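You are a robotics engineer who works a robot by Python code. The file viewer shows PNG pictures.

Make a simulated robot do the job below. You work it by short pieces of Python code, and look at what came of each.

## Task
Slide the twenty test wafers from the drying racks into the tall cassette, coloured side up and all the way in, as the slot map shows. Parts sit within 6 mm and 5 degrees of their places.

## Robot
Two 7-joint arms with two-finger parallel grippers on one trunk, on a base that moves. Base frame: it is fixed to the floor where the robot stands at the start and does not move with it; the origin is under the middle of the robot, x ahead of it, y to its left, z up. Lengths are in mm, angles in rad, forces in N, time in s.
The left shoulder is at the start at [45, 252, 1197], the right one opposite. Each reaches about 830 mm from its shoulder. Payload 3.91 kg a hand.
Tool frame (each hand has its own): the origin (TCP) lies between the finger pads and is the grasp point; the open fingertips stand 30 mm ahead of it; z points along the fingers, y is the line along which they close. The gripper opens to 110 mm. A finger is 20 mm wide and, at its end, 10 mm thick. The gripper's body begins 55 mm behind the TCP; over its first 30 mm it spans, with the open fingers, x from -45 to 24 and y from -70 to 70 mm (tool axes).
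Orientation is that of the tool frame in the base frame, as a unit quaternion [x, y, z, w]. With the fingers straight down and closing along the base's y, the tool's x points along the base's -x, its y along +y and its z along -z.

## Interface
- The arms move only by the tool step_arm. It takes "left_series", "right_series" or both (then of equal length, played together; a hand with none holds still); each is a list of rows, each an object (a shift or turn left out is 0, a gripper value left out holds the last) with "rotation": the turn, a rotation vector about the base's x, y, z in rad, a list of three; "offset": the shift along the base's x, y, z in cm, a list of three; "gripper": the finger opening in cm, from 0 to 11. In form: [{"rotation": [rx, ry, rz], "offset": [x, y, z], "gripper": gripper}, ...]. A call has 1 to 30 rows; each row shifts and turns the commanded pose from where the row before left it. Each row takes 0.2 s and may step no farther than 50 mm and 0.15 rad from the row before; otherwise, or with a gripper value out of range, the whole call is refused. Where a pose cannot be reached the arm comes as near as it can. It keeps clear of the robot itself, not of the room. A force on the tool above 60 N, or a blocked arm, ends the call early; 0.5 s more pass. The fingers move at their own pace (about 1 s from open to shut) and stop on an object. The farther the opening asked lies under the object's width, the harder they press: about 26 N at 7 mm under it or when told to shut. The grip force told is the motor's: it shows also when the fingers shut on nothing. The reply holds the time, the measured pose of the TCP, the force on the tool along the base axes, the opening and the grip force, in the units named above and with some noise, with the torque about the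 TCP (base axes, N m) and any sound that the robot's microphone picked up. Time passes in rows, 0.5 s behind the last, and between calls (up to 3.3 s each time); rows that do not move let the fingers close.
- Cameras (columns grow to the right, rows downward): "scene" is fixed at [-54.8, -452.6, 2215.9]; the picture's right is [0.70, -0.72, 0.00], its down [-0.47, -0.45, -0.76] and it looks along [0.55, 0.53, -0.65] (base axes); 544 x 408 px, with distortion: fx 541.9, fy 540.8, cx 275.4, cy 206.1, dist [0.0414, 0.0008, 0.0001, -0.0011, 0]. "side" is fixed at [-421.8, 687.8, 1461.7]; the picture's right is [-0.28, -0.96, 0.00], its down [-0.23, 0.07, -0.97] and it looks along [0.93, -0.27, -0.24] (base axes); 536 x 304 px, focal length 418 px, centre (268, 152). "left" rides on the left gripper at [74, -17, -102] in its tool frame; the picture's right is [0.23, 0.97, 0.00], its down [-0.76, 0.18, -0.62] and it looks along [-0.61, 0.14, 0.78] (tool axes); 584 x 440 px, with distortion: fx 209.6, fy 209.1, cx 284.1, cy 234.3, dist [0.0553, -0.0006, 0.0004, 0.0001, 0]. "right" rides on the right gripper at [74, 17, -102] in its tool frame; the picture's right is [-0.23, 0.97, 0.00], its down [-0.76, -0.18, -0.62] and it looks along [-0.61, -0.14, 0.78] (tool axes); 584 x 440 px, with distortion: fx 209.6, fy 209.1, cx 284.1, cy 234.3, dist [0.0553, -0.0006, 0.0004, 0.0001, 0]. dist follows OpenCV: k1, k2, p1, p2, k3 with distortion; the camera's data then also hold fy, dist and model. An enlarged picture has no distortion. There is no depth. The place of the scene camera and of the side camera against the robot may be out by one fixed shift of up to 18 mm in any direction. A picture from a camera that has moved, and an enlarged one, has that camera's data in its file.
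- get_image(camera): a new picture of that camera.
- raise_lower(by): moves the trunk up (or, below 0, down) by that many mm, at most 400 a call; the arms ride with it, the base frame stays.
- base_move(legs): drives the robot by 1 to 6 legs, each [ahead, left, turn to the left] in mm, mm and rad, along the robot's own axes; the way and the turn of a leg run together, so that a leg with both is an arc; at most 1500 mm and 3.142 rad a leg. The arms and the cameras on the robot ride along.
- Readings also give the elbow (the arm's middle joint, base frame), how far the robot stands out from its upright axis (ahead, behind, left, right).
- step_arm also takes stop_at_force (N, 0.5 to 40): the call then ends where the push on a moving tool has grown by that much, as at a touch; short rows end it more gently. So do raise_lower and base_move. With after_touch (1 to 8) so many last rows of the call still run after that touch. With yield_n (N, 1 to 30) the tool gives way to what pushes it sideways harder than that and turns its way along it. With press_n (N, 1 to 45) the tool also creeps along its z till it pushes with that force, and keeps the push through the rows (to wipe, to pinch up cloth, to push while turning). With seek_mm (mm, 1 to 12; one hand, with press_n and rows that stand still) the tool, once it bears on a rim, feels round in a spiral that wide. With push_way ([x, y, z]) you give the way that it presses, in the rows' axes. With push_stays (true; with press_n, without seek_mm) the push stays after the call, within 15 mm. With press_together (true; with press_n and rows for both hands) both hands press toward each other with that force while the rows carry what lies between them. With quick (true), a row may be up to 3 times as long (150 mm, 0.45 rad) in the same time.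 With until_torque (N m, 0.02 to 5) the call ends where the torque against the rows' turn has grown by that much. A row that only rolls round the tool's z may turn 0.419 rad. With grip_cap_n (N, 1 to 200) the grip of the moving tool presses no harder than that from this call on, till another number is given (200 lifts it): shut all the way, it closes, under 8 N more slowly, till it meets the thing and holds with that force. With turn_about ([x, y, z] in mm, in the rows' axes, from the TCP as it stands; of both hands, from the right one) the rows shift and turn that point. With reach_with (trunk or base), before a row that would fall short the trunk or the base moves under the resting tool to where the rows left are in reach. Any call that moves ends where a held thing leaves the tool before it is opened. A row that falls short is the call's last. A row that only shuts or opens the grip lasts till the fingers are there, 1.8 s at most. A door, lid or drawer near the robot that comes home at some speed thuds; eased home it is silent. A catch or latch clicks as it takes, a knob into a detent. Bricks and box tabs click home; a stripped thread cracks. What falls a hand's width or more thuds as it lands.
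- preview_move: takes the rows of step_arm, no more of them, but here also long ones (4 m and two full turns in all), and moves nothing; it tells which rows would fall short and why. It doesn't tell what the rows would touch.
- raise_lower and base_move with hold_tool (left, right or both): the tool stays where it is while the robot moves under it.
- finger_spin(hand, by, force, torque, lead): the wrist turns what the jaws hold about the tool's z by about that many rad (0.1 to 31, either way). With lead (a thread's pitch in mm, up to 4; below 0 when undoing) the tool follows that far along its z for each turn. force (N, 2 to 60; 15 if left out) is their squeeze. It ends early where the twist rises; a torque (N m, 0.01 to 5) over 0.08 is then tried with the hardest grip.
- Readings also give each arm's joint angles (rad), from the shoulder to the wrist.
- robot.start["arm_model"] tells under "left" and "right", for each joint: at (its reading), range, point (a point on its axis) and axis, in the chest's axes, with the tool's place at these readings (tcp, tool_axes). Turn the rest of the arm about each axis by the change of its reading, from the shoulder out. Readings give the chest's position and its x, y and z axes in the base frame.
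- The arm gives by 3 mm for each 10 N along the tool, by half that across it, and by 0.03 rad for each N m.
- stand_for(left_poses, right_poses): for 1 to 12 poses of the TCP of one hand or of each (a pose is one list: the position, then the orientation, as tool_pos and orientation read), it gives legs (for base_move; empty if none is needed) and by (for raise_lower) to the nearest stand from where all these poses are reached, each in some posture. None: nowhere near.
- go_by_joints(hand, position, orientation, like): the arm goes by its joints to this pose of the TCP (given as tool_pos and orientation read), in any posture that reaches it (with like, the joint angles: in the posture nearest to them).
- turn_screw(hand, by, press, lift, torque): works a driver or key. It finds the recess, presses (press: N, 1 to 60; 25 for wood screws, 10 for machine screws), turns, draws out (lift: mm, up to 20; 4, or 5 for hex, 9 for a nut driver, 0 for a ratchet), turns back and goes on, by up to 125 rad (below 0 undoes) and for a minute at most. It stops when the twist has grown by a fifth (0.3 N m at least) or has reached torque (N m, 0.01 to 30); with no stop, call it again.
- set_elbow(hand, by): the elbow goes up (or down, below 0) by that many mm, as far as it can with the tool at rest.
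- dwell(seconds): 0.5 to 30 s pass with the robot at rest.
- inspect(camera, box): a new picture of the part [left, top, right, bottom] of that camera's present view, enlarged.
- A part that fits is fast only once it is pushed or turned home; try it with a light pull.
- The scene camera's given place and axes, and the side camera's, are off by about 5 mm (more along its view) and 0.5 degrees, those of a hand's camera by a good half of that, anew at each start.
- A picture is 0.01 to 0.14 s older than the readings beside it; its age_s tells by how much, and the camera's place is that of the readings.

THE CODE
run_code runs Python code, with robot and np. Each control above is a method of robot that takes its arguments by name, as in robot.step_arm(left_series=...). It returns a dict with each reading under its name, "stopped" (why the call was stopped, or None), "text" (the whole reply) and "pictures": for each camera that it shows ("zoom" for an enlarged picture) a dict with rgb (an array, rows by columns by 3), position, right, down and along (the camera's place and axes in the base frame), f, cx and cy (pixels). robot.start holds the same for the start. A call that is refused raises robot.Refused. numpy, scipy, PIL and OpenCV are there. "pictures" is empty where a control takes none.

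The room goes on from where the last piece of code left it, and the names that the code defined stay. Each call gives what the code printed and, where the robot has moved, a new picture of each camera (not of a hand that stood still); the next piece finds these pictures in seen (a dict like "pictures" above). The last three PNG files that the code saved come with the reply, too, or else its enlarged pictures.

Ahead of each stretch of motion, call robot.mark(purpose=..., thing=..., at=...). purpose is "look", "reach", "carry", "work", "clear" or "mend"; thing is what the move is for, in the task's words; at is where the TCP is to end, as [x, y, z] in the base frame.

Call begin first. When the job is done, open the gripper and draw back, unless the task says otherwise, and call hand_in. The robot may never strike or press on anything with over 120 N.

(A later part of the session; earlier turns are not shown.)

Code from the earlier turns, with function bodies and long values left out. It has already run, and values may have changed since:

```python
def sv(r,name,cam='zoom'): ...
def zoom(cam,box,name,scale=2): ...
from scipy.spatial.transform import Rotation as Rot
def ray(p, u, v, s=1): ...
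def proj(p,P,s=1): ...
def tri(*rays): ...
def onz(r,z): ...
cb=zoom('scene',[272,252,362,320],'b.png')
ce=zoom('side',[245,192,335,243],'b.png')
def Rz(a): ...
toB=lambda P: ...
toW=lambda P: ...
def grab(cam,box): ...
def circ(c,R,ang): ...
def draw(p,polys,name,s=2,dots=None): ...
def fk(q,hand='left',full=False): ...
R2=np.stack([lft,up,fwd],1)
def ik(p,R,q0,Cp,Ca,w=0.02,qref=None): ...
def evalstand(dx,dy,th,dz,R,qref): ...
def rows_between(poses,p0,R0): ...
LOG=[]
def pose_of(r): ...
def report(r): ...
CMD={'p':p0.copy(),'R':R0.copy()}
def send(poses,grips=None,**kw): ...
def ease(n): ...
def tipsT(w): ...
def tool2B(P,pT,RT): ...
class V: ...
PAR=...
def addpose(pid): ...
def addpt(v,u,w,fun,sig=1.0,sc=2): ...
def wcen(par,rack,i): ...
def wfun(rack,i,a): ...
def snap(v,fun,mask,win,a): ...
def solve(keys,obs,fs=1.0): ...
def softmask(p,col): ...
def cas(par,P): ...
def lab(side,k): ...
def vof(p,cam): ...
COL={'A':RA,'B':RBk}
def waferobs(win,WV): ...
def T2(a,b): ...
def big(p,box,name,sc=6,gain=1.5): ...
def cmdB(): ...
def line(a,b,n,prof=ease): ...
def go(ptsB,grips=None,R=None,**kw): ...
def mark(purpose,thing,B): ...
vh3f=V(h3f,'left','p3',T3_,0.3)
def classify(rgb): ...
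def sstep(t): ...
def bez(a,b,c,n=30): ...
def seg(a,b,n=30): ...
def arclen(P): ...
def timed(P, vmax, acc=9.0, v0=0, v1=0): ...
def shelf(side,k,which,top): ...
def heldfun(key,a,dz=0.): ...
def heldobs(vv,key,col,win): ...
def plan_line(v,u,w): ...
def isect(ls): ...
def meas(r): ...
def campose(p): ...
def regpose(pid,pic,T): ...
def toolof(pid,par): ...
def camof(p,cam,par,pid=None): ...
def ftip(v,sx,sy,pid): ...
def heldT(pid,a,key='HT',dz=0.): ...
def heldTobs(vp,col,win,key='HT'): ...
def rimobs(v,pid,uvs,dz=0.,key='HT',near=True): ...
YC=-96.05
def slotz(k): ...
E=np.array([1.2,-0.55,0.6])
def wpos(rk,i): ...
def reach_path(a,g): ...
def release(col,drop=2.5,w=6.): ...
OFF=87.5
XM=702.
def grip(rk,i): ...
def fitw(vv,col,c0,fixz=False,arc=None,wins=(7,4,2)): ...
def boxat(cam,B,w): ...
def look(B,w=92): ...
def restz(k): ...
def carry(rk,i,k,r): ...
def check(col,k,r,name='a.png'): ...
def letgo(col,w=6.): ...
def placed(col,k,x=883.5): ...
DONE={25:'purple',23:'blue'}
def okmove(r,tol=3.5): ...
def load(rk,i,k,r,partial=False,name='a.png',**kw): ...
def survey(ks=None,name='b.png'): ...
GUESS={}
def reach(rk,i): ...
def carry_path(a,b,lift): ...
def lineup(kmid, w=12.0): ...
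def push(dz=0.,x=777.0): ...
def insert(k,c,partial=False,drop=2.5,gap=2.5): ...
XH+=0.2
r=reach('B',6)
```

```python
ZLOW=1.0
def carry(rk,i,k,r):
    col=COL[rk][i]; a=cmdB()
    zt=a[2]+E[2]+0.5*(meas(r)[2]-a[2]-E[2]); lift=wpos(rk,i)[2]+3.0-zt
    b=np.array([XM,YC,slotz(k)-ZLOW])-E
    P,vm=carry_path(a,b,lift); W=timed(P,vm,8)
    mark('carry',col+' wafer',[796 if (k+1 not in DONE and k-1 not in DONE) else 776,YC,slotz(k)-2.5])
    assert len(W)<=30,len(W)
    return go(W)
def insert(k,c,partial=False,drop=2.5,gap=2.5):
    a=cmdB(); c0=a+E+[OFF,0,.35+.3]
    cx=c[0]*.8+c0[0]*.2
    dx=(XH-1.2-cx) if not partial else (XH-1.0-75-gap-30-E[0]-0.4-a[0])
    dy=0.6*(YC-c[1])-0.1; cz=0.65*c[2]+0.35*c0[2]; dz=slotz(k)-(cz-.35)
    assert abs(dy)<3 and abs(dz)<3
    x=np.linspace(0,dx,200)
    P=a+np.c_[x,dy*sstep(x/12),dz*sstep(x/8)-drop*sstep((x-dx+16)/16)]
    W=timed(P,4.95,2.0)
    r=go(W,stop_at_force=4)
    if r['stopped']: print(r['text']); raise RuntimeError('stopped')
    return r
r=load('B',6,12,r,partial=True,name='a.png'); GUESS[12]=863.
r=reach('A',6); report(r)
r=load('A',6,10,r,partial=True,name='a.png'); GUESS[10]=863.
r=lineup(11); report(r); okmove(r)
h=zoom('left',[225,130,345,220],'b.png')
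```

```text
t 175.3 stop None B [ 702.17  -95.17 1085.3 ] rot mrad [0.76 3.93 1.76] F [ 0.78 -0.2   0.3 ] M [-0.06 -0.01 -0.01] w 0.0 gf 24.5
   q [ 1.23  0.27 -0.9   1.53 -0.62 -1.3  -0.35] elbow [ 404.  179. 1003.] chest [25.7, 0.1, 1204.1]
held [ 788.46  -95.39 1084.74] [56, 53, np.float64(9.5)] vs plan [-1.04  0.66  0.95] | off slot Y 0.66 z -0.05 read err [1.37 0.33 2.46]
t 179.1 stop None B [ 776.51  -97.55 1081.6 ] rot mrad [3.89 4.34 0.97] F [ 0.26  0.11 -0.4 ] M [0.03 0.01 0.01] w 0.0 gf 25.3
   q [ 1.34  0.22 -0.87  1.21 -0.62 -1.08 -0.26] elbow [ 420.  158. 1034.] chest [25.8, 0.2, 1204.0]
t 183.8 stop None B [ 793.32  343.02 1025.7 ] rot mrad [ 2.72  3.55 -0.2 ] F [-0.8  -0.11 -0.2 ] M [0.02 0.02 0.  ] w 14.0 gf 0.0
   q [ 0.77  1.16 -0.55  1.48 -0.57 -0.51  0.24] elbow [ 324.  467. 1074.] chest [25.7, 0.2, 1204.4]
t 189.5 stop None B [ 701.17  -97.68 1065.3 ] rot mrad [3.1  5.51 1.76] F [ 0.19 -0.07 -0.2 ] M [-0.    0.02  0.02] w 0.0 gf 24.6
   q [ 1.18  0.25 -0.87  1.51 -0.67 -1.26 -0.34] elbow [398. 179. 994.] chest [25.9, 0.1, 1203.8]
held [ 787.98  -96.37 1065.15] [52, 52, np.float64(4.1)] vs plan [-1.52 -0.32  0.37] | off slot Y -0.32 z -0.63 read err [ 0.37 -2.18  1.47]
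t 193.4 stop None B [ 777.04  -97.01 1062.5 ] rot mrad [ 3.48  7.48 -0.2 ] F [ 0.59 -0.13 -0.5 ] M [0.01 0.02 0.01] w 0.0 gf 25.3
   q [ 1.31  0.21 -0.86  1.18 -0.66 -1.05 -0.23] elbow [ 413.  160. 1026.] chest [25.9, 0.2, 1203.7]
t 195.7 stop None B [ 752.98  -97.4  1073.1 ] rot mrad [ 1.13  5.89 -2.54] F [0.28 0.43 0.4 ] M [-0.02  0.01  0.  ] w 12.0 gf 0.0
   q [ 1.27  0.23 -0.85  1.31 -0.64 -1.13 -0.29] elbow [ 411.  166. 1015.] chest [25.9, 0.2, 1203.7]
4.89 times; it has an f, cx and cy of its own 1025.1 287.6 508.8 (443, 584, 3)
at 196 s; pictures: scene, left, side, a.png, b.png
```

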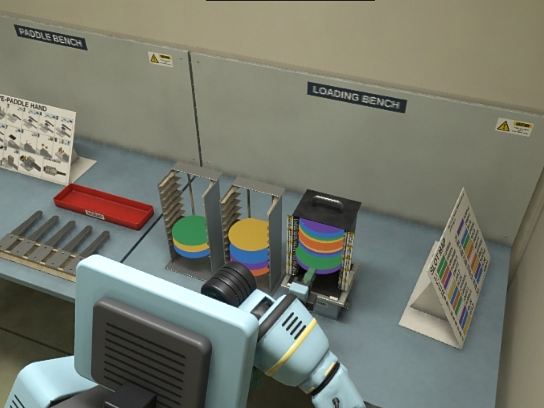

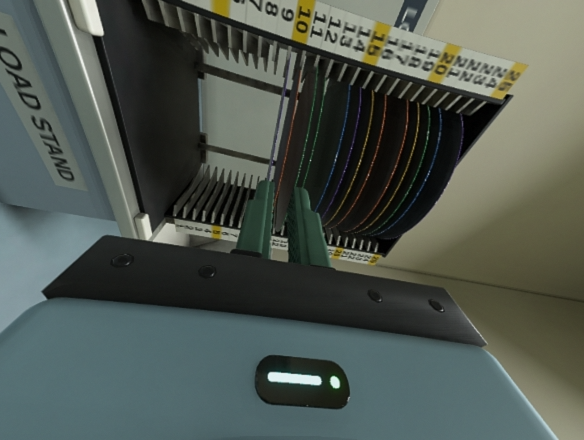

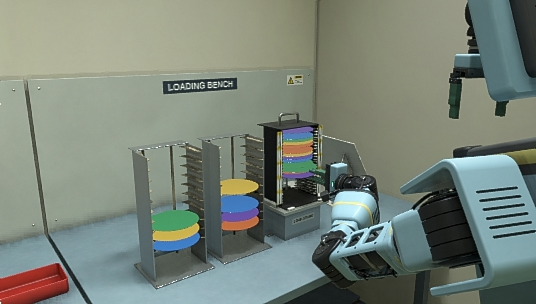

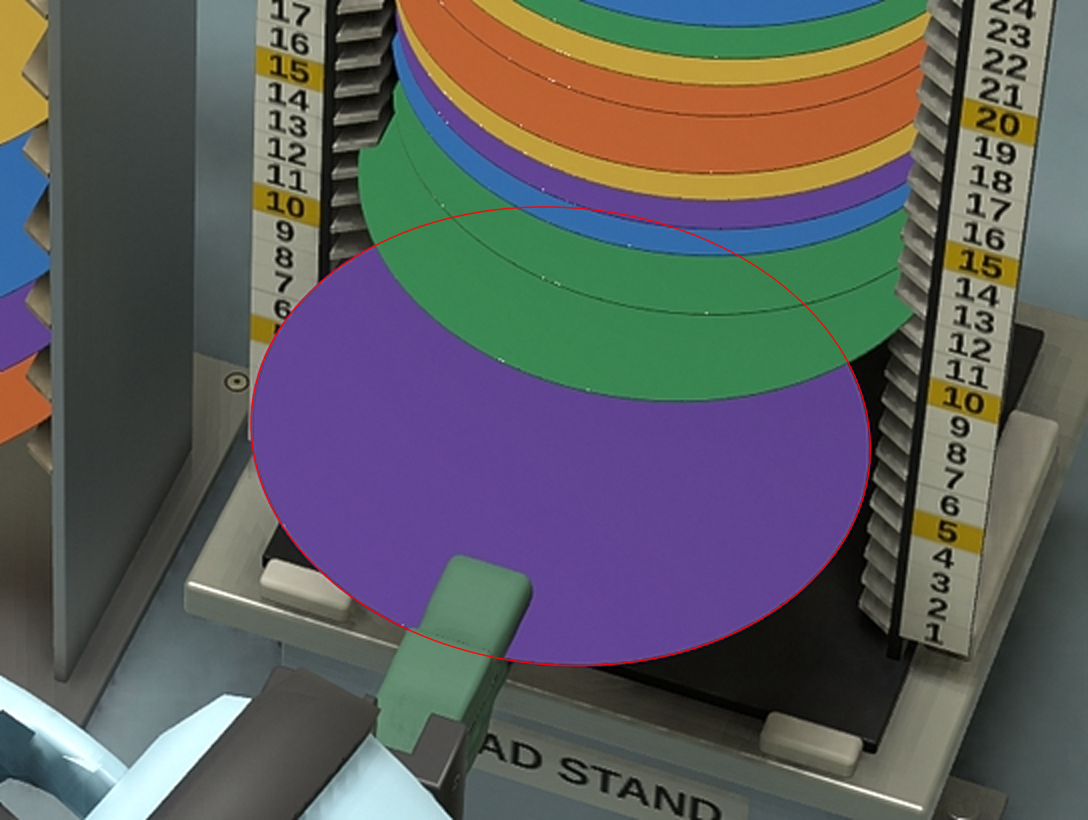

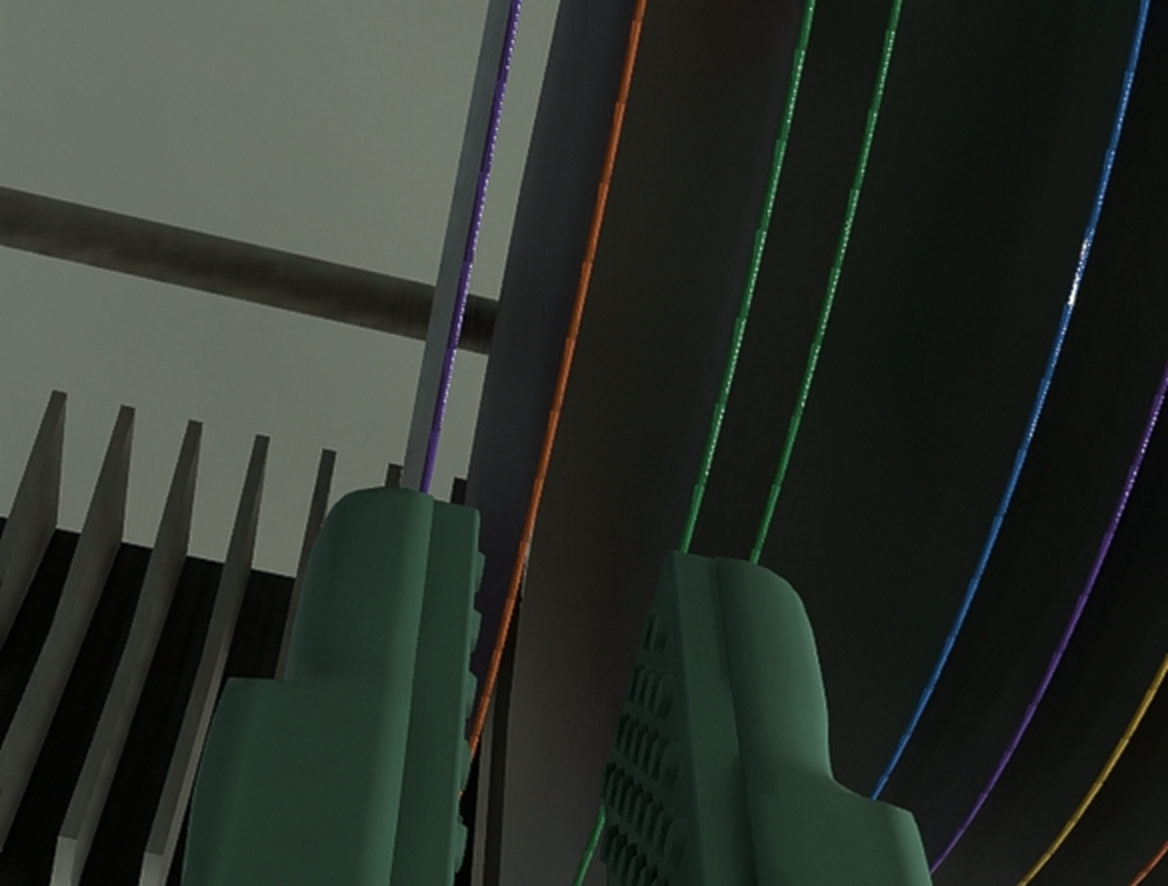

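```python
r=push(-0.5,776.4); report(r); okmove(r)
errs=np.array([np.r_[toB(rr['left_tool_pos'])-toB(c),toB(Rot.from_matrix(pose_of(rr)[1]@R.T).as_rotvec())*1000] for c,R,rr in LOG[-30:]])
print(errs.mean(0),errs.std(0))
Rlev=Rot.from_rotvec(toW([-errs[:,3].mean(),-errs[:,4].mean(),0])/1000).as_matrix()@R2
def reach(rk,i,R=None):
    g=wpos(rk,i)+[-87.5,0,1.0]
    P,vm=reach_path(cmdB(),g-E); W=timed(P,vm)
    mark('reach',COL[rk][i]+' wafer',g)
    gr=[None if p[1]<0 else 14. for p in W]
    if R is None: return go(W,gr)
    return send([(toW(p),CMD['R'] if p[1]<-60 else R) for p in W],gr)
r=reach('B',5,Rlev); report(r); okmove(r)
survey([13,12,11,10]);
```

```text
t 197.9 stop None B [ 778.66  -97.55 1073.2 ] rot mrad [ 1.13  5.89 -4.13] F [-2.12 -0.98 -1.  ] M [ 0.03 -0.03 -0.05] w 12.0 gf 0.1
   q [ 1.32  0.21 -0.84  1.18 -0.65 -1.05 -0.26] elbow [ 416.  157. 1025.] chest [25.4, -0.1, 1203.7]
[ 1.65 -1.39  1.46  1.96  3.15 -0.2 ] [0.9  0.81 0.79 1.3  2.48 2.06]
t 201.0 stop None B [ 794.33  133.35 1054.4 ] rot mrad [ 1.96 -0.38 -4.13] F [-0.    0.54  0.3 ] M [ 0.01 -0.   -0.02] w 13.9 gf 0.1
   q [ 1.06  0.76 -0.69  1.56 -0.45 -0.87 -0.22] elbow [ 386.  348. 1020.] chest [25.8, 0.2, 1204.0]
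13 green [-8.26 -2.51] [46, np.float64(2.1)]
12 green [ 0.4  -0.05] [46, np.float64(1.1)]
11 orange [-0.72 -1.13] [46, np.float64(0.9)]
10 purple [-0.83  0.34] [46, np.float64(1.0)]
at 201 s; pictures: scene, left, side, b.png
```

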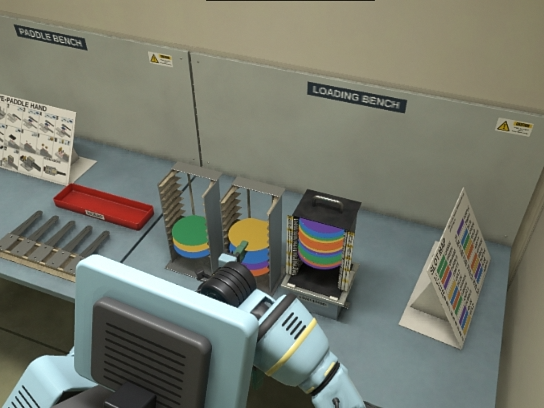

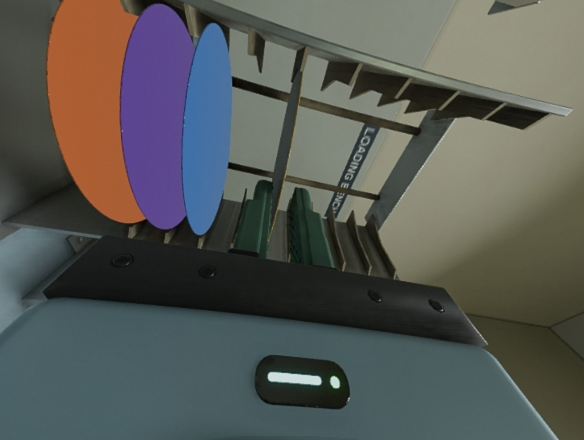

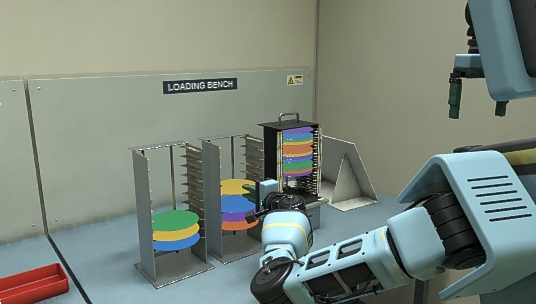

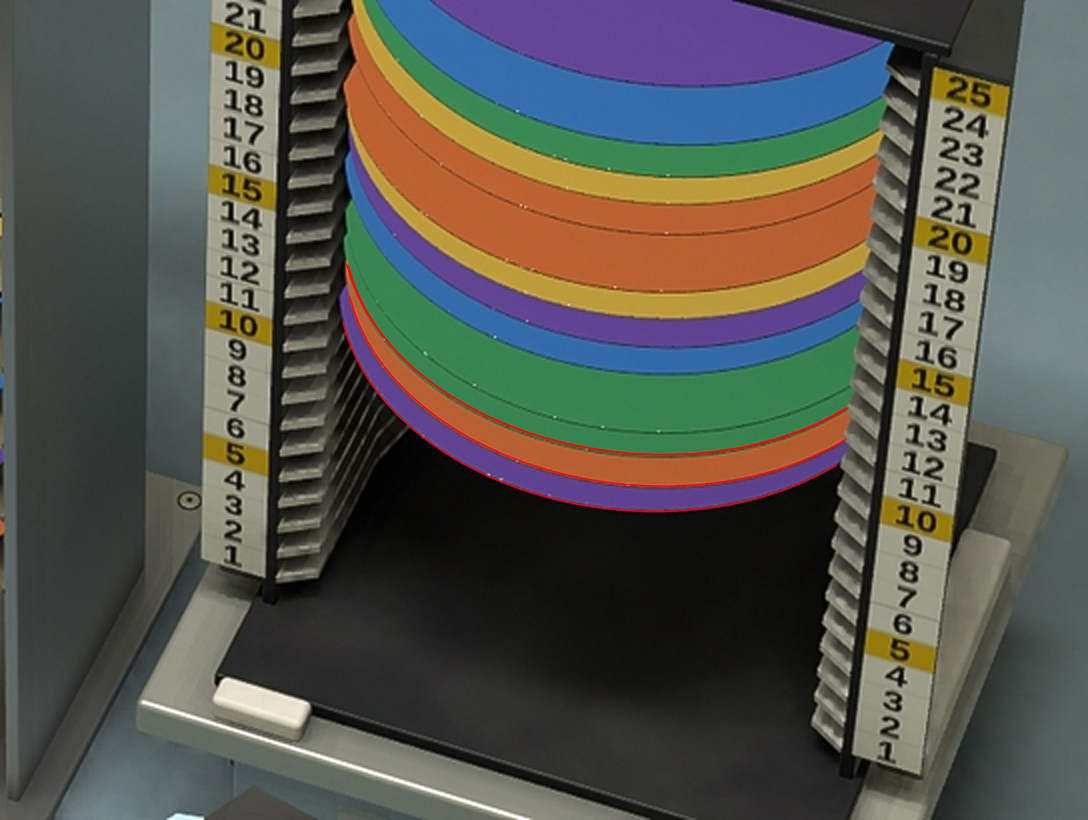

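```python
r=load('B',5,8,r,name='a.png')
tour=[[745,-96,1043],[742,134,941],[793,134,941],[628,134,943],[628,-96,1026],[797,-96,1026],[742,-96,1026],[742,344,941],[793,344,941],[628,344,943],[628,-96,980],[797,-96,977]]
print(robot.preview_move(left_series=rows_between([(toW(c),CMD['R']) for c in tour],CMD['p'],CMD['R']))['text'])
print('bench z from stand foot',T2((cb,775,818),(ce,890,436)))
vce=vof(ce,'side');vcb=vof(cb,'scene')
print('stand top FL',T2((cb,109,400),(ce,474,254)),'plate FL',T2((cb,185,372),(ce,493,209)))
def intool(v,u,w,x=9.6):
    o,d=v.ray(u,w);pt,Rt=toolof(v.pid,PAR);o=Rt.T@(o-pt);d=Rt.T@d;return o+d*(x-o[0])/d[0]
for uv in ((562,402),(445,375),(380,410),(335,605),(288,607),(240,800)): print(uv,intool(vh3f,*uv))
```

```text
t 205.6 stop None B [ 703.68  -97.6  1047.7 ] rot mrad [-1.17 -0.79 -3.34] F [ 0.45  0.04 -0.2 ] M [-0.02  0.01  0.  ] w 0.0 gf 24.7
   q [ 1.17  0.25 -0.89  1.48 -0.7  -1.24 -0.28] elbow [393. 181. 984.] chest [25.9, 0.2, 1203.9]
held [ 789.78  -96.42 1047.78] [55, 58, np.float64(14.7)] vs plan [ 0.28 -0.37  2.01] | off slot Y -0.37 z 1.01 read err [ 2.88 -2.1   2.88]
t 210.3 stop None B [ 797.17  -98.38 1043.4 ] rot mrad [-1.17 -0.79 -3.34] F [-0.17 -0.15 -0.4 ] M [0.02 0.01 0.  ] w 0.0 gf 25.0
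   q [ 1.33  0.17 -0.86  1.02 -0.72 -0.96 -0.14] elbow [ 416.  141. 1030.] chest [25.9, 0.2, 1203.9]
every row is in reach
bench z from stand foot (array([ 815.55, -176.11,  850.5 ]), [0.5, 0.5])
stand top FL (array([794.2 ,   2.28, 958.85]), [0.2, 0.2]) plate FL (array([805.73, -13.86, 964.15]), [0.3, 0.3])
(562, 402) [ 9.6  -0.79 29.55]
(445, 375) [ 9.6  -7.68 29.82]
(380, 410) [  9.6  -11.12  23.71]
(335, 605) [  9.6  -12.07   2.08]
(288, 607) [  9.6  -14.28   1.04]
(240, 800) [  9.6  -14.91 -15.43]
at 211 s; pictures: scene, left, side, a.png
```

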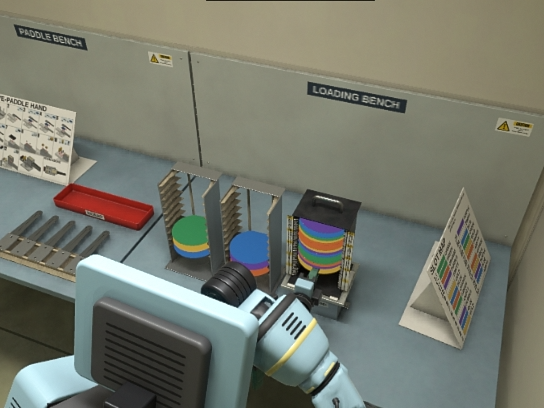

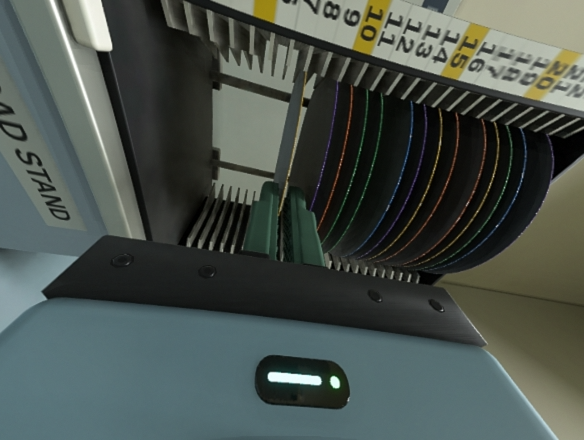

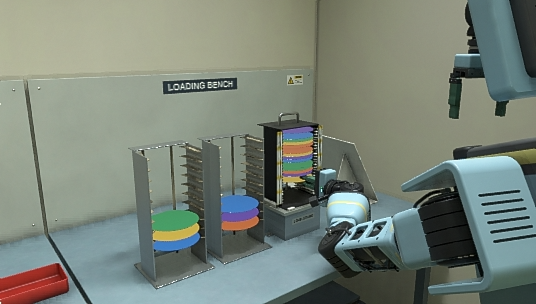

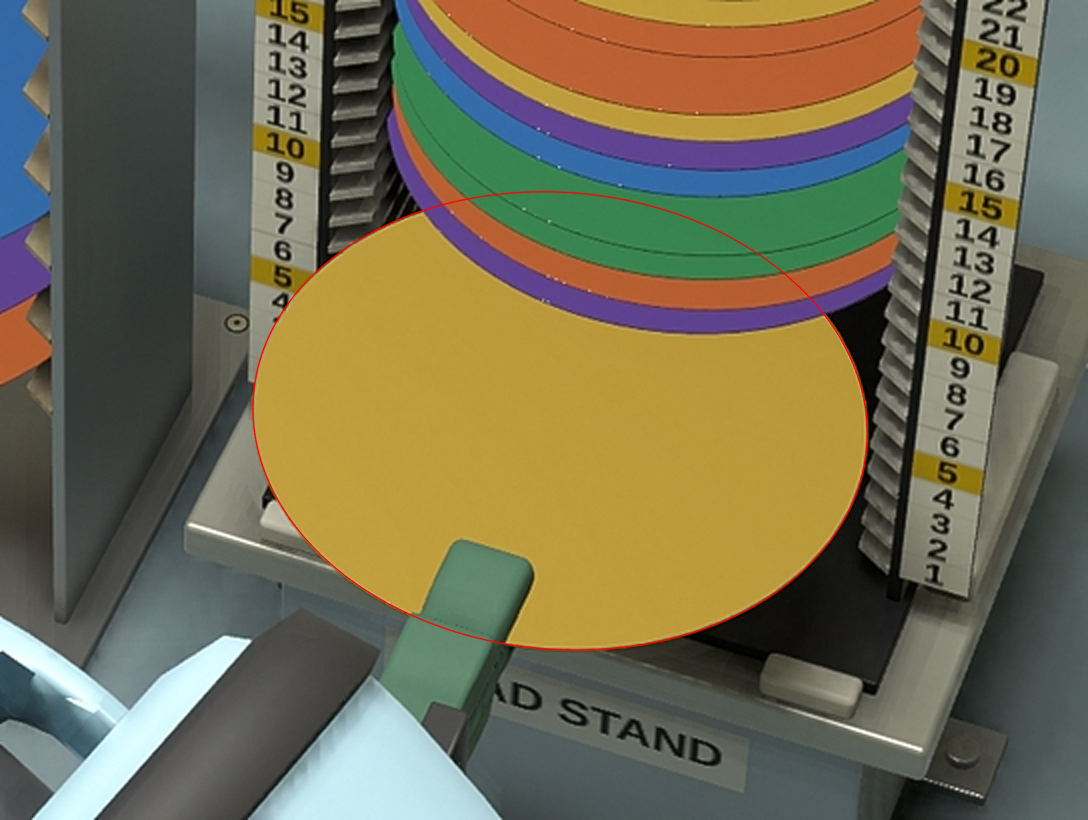

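```python
E=np.array([1.6,-0.8,1.2])
def insert(k,c,partial=False,drop=2.4,gap=2.5):
    a=cmdB(); c0=a+E+[OFF,0,.35]
    cx=c[0]*.8+c0[0]*.2
    dx=(XH-1.2-cx) if not partial else (XH-1.0-75-gap-30-E[0]-a[0])
    dy=0.6*(YC-c[1]); cz=0.6*c[2]+0.4*c0[2]; dz=slotz(k)-(cz-.35)
    assert abs(dy)<3 and abs(dz)<3
    x=np.linspace(0,dx,200)
    P=a+np.c_[x,dy*sstep(x/12),dz*sstep(x/8)-drop*sstep((x-dx+16)/16)]
    W=timed(P,4.95,2.0)
    r=go(W,stop_at_force=4)
    if r['stopped']: print(r['text']); raise RuntimeError('stopped')
    return r
r=reach('B',9); report(r); okmove(r); print(meas(r)-cmdB())
survey([10,8]); h=zoom('left',[200,30,380,230],'c.png'); s=zoom('side',[200,190,340,285],'a.png')
```

```text
t 214.1 stop None B [794.33 133.35 941.5 ] rot mrad [-3.93  0.76 -2.17] F [-0.82  0.65  0.  ] M [-0.   -0.03  0.02] w 13.8 gf 0.0
   q [ 0.97  0.68 -0.78  1.34 -0.77 -0.78  0.13] elbow [372. 331. 988.] chest [25.5, -0.4, 1203.0]
[ 2.71 -1.25  1.43]
10 purple [-0.07  0.41] [46, np.float64(0.8)]
8 gold [-1.34 -0.32] [46, np.float64(1.0)]
2.31 times; it has an f, cx and cy of its own 484.9 278.7 452.6 (443, 584, 3)
3.20 times; it has an f, cx and cy of its own 1336.4 261.6 -121.6 (304, 536, 3)
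at 214 s; pictures: scene, left, side, b.png, c.png, a.png
```

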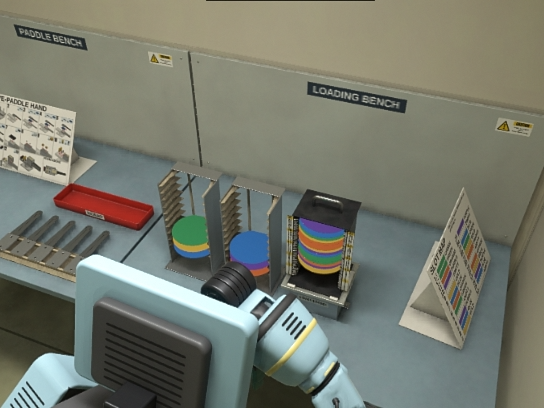

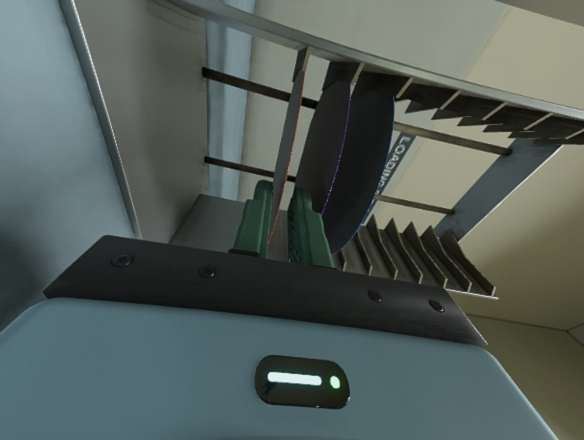

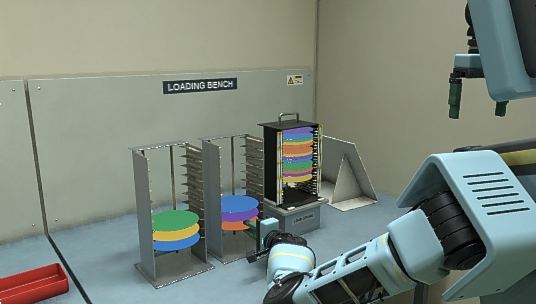

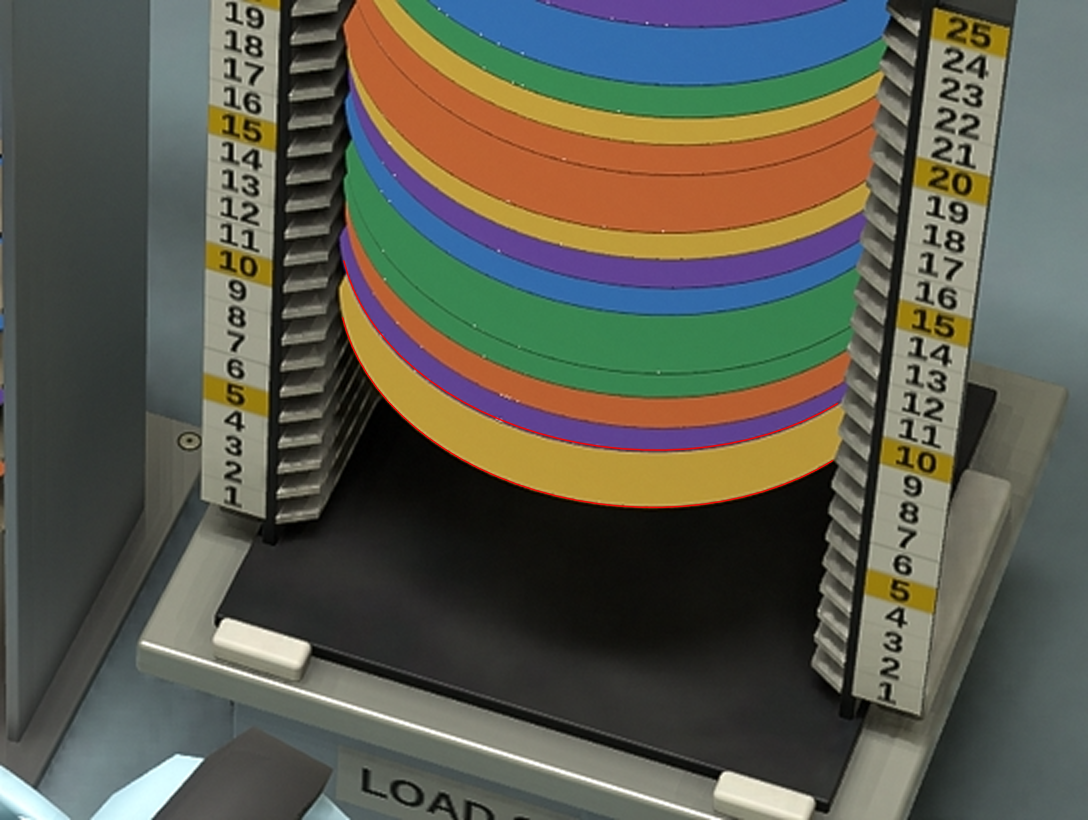

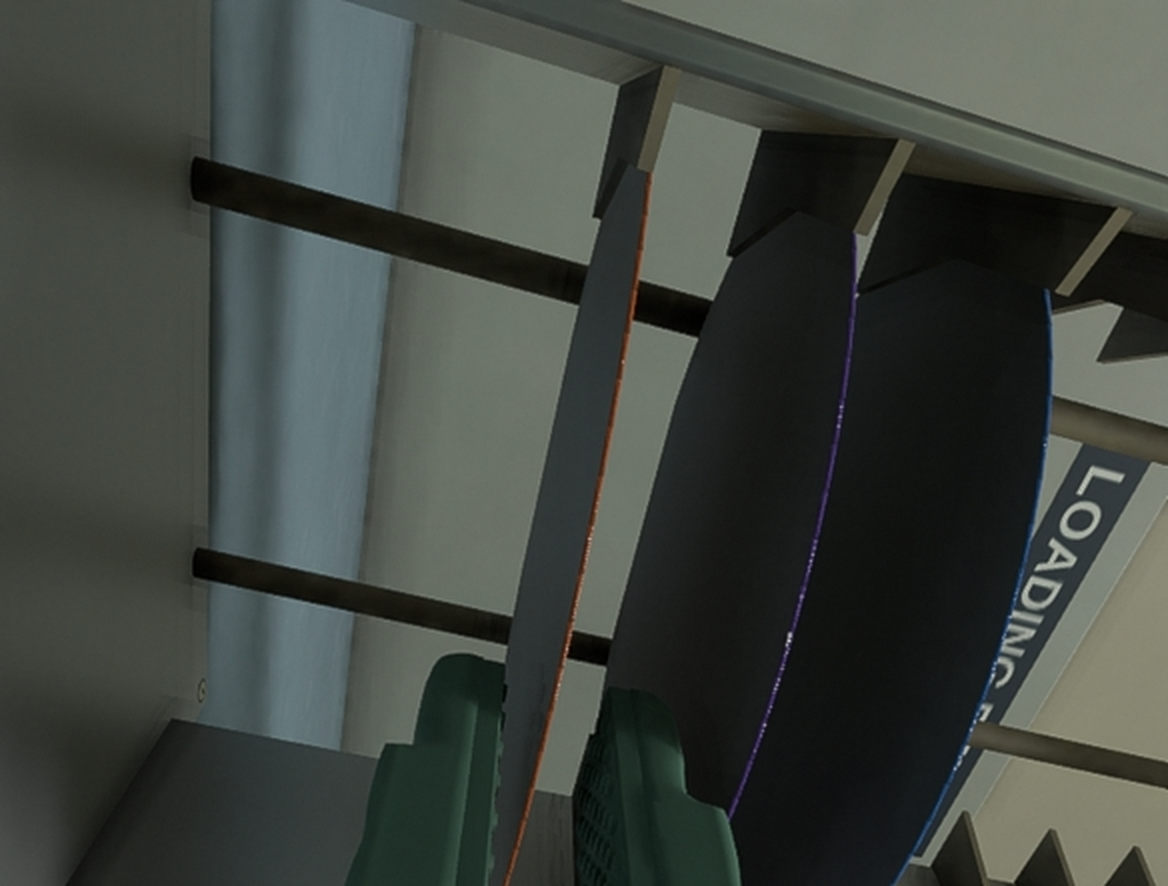

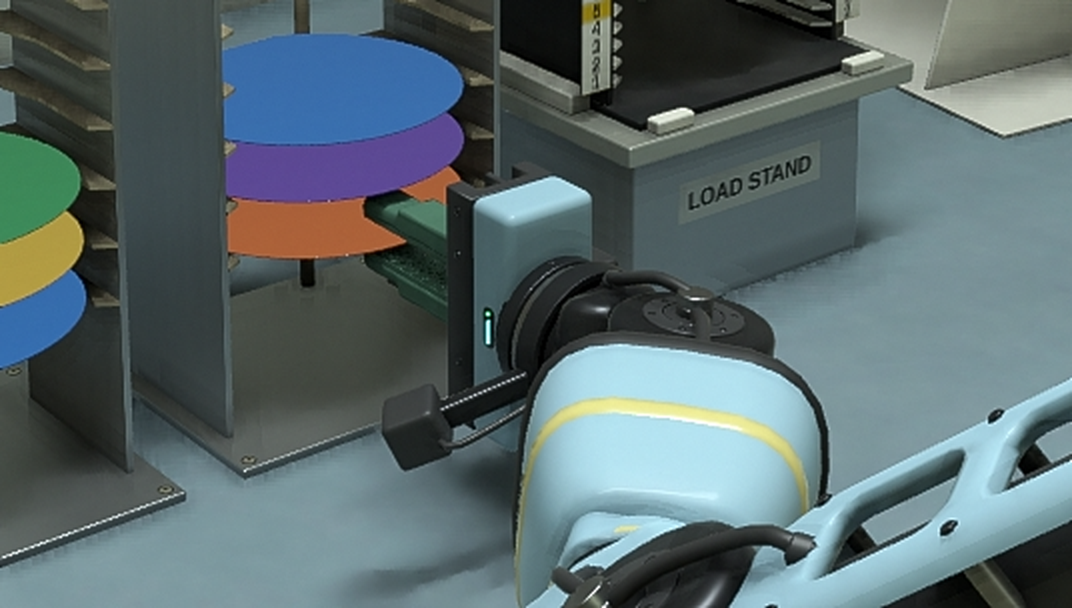

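```python
r=load('B',9,6,r,name='a.png')
r=reach('B',7); report(r)
r=load('B',7,7,r,partial=True,name='c.png'); GUESS[7]=863.
r=reach('A',7); report(r); okmove(r)
survey([10,8,7]);
```

```text
t 219.0 stop None B [ 704.25  -96.43 1027.4 ] rot mrad [-1.59  2.34 -2.17] F [-0.37  0.15 -1.4 ] M [-0.01  0.01 -0.03] w 0.0 gf 24.9
   q [ 1.14  0.25 -0.89  1.45 -0.74 -1.22 -0.24] elbow [391. 179. 983.] chest [25.3, -0.4, 1203.4]
held [ 791.    -95.41 1027.75] [57, 58, np.float64(15.6)] vs plan [1.5  0.64 1.  ] | off slot Y 0.64 z -0.00 read err [ 3.85 -1.18  2.2 ]
t 223.7 stop None B [ 795.91  -96.69 1025.6 ] rot mrad [-1.59  2.34 -2.17] F [-0.07 -0.19  0.4 ] M [ 0.02  0.01 -0.03] w 0.0 gf 25.7
   q [ 1.3   0.17 -0.86  1.   -0.76 -0.95 -0.1 ] elbow [ 407.  142. 1023.] chest [25.3, -0.4, 1203.4]
t 227.4 stop None B [792.8  133.85 998.2 ] rot mrad [ 2.38 -3.51 -1.37] F [ 0.11 -0.8  -0.3 ] M [-0.   -0.03 -0.01] w 14.0 gf 0.1
   q [ 1.01  0.73 -0.73  1.47 -0.61 -0.82 -0.05] elbow [ 379.  345. 1007.] chest [25.6, -0.3, 1202.7]
t 232.1 stop None B [ 703.19  -96.12 1037.2 ] rot mrad [ 1.21 -4.31 -0.2 ] F [-0.24 -0.33 -0.3 ] M [-0.01  0.04 -0.02] w 0.0 gf 25.5
   q [ 1.15  0.25 -0.89  1.46 -0.73 -1.23 -0.26] elbow [388. 178. 983.] chest [26.1, 0.9, 1204.6]
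held [ 788.66  -96.41 1037.44] [55, 54, np.float64(10.9)] vs plan [-0.84 -0.36  1.18] | off slot Y -0.36 z 0.18 read err [ 2.79 -0.87  2.49]
t 236.1 stop None B [ 777.51  -96.65 1033.5 ] rot mrad [ 1.58 -2.34 -4.51] F [-0.65  0.26 -0.8 ] M [ 0.01  0.03 -0.01] w 0.0 gf 25.0
   q [ 1.27  0.2  -0.86  1.12 -0.73 -1.02 -0.15] elbow [ 408.  154. 1014.] chest [26.1, 0.9, 1204.6]
t 240.6 stop None B [793.32 342.48 999.1 ] rot mrad [ 1.58 -2.34 -4.51] F [-0.43  0.28  0.1 ] M [ 0.01 -0.   -0.01] w 14.1 gf 0.1
   q [ 0.73  1.11 -0.52  1.42 -0.71 -0.49  0.33] elbow [ 321.  456. 1058.] chest [28.2, -0.5, 1202.9]
10 purple [-0.    0.45] [46, np.float64(0.8)]
8 gold [-0.67 -0.38] [46, np.float64(0.7)]
7 blue [-22.21   0.25] [46, np.float64(0.8)]
at 241 s; pictures: scene, left, side, a.png, c.png, b.png
```

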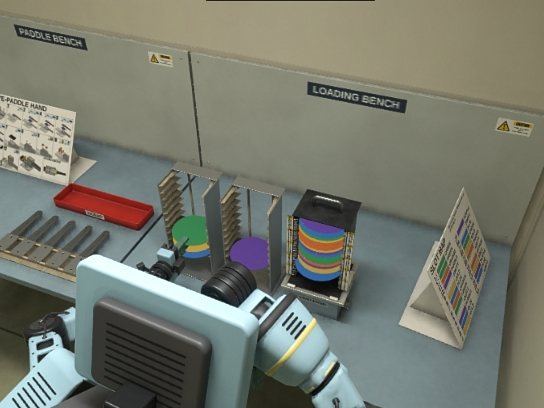

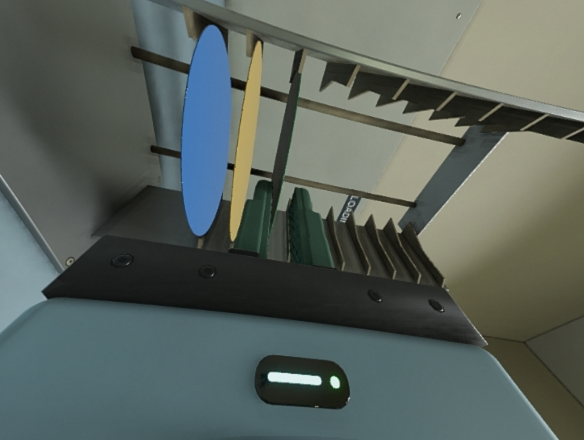

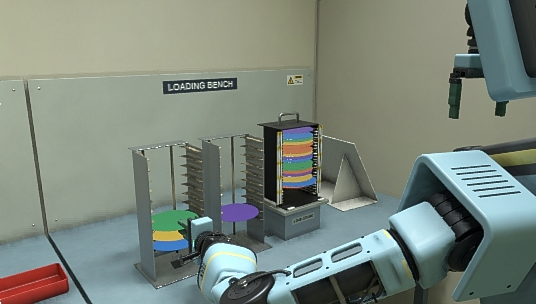

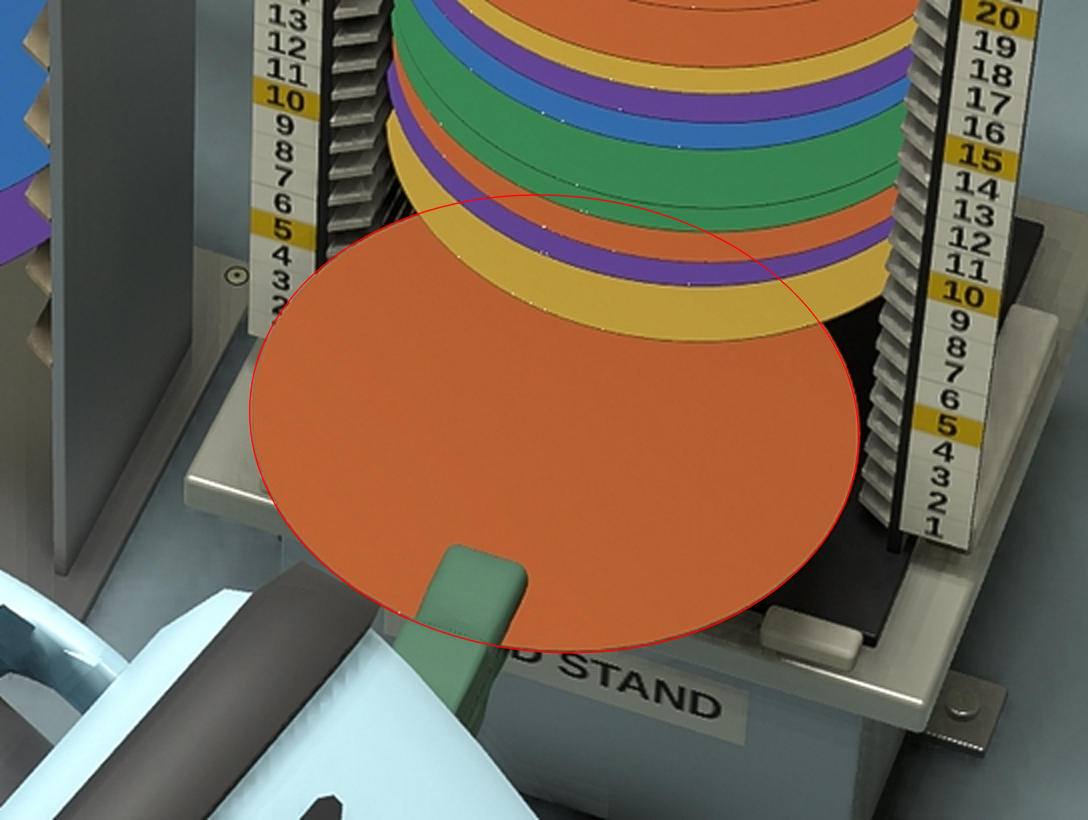

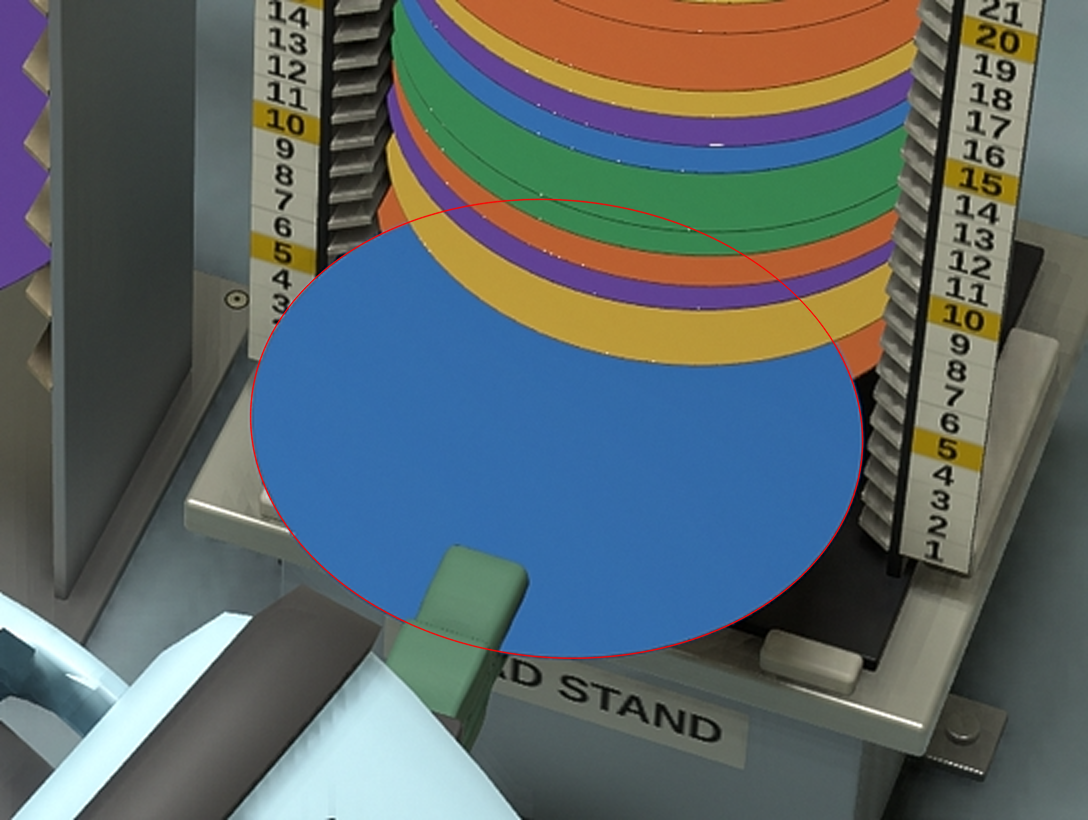

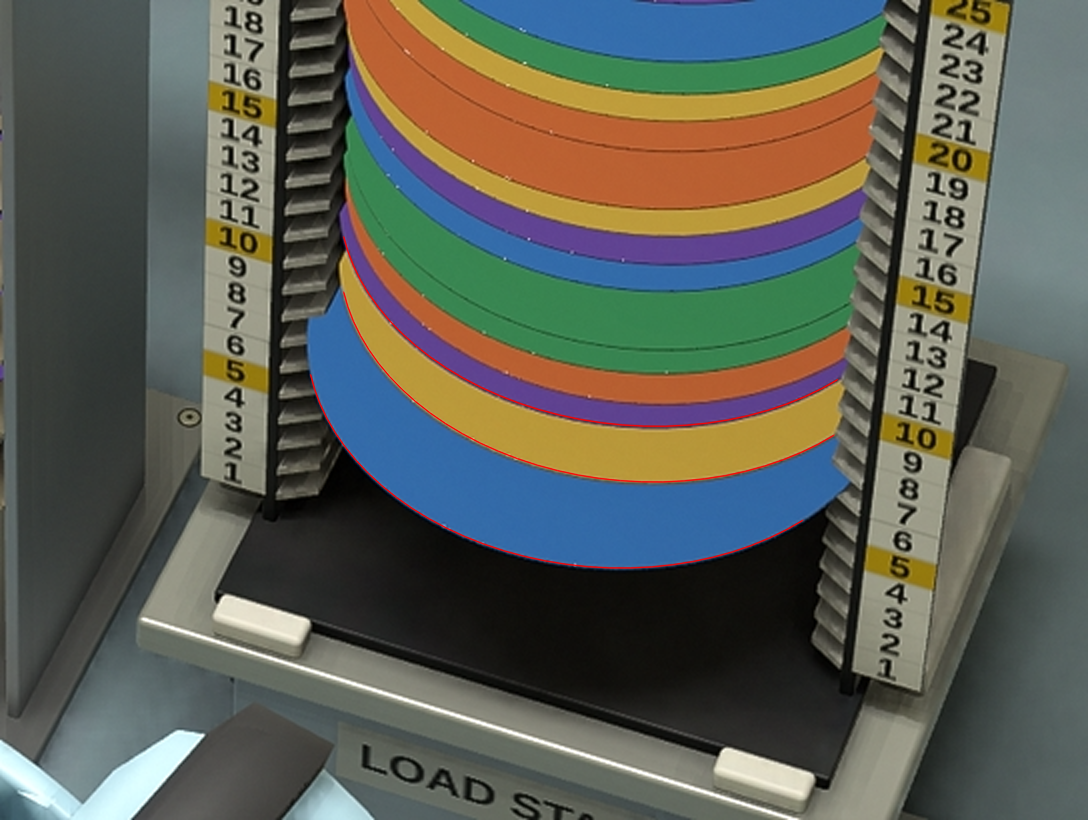

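```python
E=np.array([2.0,-0.8,1.4])
def lineup(kmid,w=12.,xb=749.5):
    a=cmdB(); zt=restz(kmid)-.35-E[2]
    P=np.concatenate([seg(a,[xb+3,a[1],a[2]]),bez([xb+3,a[1],a[2]],[xb-2,a[1],(a[2]+zt)/2],[xb,a[1],zt])])
    W=list(timed(P,11,6)); 
    mark('work','wafers in slots %d and %d'%(kmid-1,kmid+1),[778.8,YC,zt+E[2]])
    return go(W+[W[-1]],[None]*len(W)+[w])
r=load('A',7,5,r,partial=True,name='a.png'); GUESS[5]=863.
r=lineup(6); report(r); okmove(r)
h=zoom('left',[225,130,345,220],'b.png')
print(np.array([toB(rr['left_tool_pos'])-toB(c) for c,R,rr in LOG[-12:]]))
```

```text
t 246.6 stop None B [ 703.03  -96.27 1017.3 ] rot mrad [ 1.21 -4.31 -4.13] F [-0.45 -0.04 -0.1 ] M [0.01 0.04 0.  ] w 0.1 gf 25.3
   q [ 1.1   0.23 -0.85  1.44 -0.78 -1.18 -0.25] elbow [378. 179. 971.] chest [28.0, -0.5, 1203.0]
held [ 789.51  -95.23 1017.8 ] [47, 53, np.float64(6.0)] vs plan [0.01 0.82 0.56] | off slot Y 0.82 z -0.44 read err [ 3.03 -1.02  1.81]
t 250.7 stop None B [ 777.77  -98.16 1015.6 ] rot mrad [ 2.76 -1.55 -3.34] F [ 0.52  0.22 -0.3 ] M [ 0.01  0.01 -0.01] w 0.1 gf 25.1
   q [ 1.25  0.17 -0.84  1.08 -0.79 -0.99 -0.12] elbow [ 401.  149. 1006.] chest [27.9, -0.5, 1203.4]
t 252.7 stop None B [ 751.85  -97.27 1023.6 ] rot mrad [ 2.76 -1.55 -3.34] F [-0.41  0.06  0.1 ] M [ 0.01  0.01 -0.04] w 11.9 gf 0.1
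   q [ 1.2   0.2  -0.83  1.24 -0.76 -1.06 -0.2 ] elbow [395. 158. 992.] chest [27.9, -0.5, 1203.4]
4.89 times; it has an f, cx and cy of its own 1025.1 287.6 508.8 (443, 584, 3)
[[ 2.76 -1.    2.5 ]
 [ 1.19 -0.75  2.12]
 [ 2.62 -0.14  1.82]
 [ 2.79 -0.87  2.49]
 [ 2.83 -1.62  0.9 ]
 [ 2.79 -1.71  1.1 ]
 [ 1.98 -2.09  3.09]
 [ 1.72 -2.2   2.69]
 [ 3.03 -1.02  1.81]
 [ 3.49 -2.42  1.84]
 [ 3.58 -2.45  1.94]
 [ 2.35 -1.53  1.  ]]
at 253 s; pictures: scene, left, side, a.png, b.png
```

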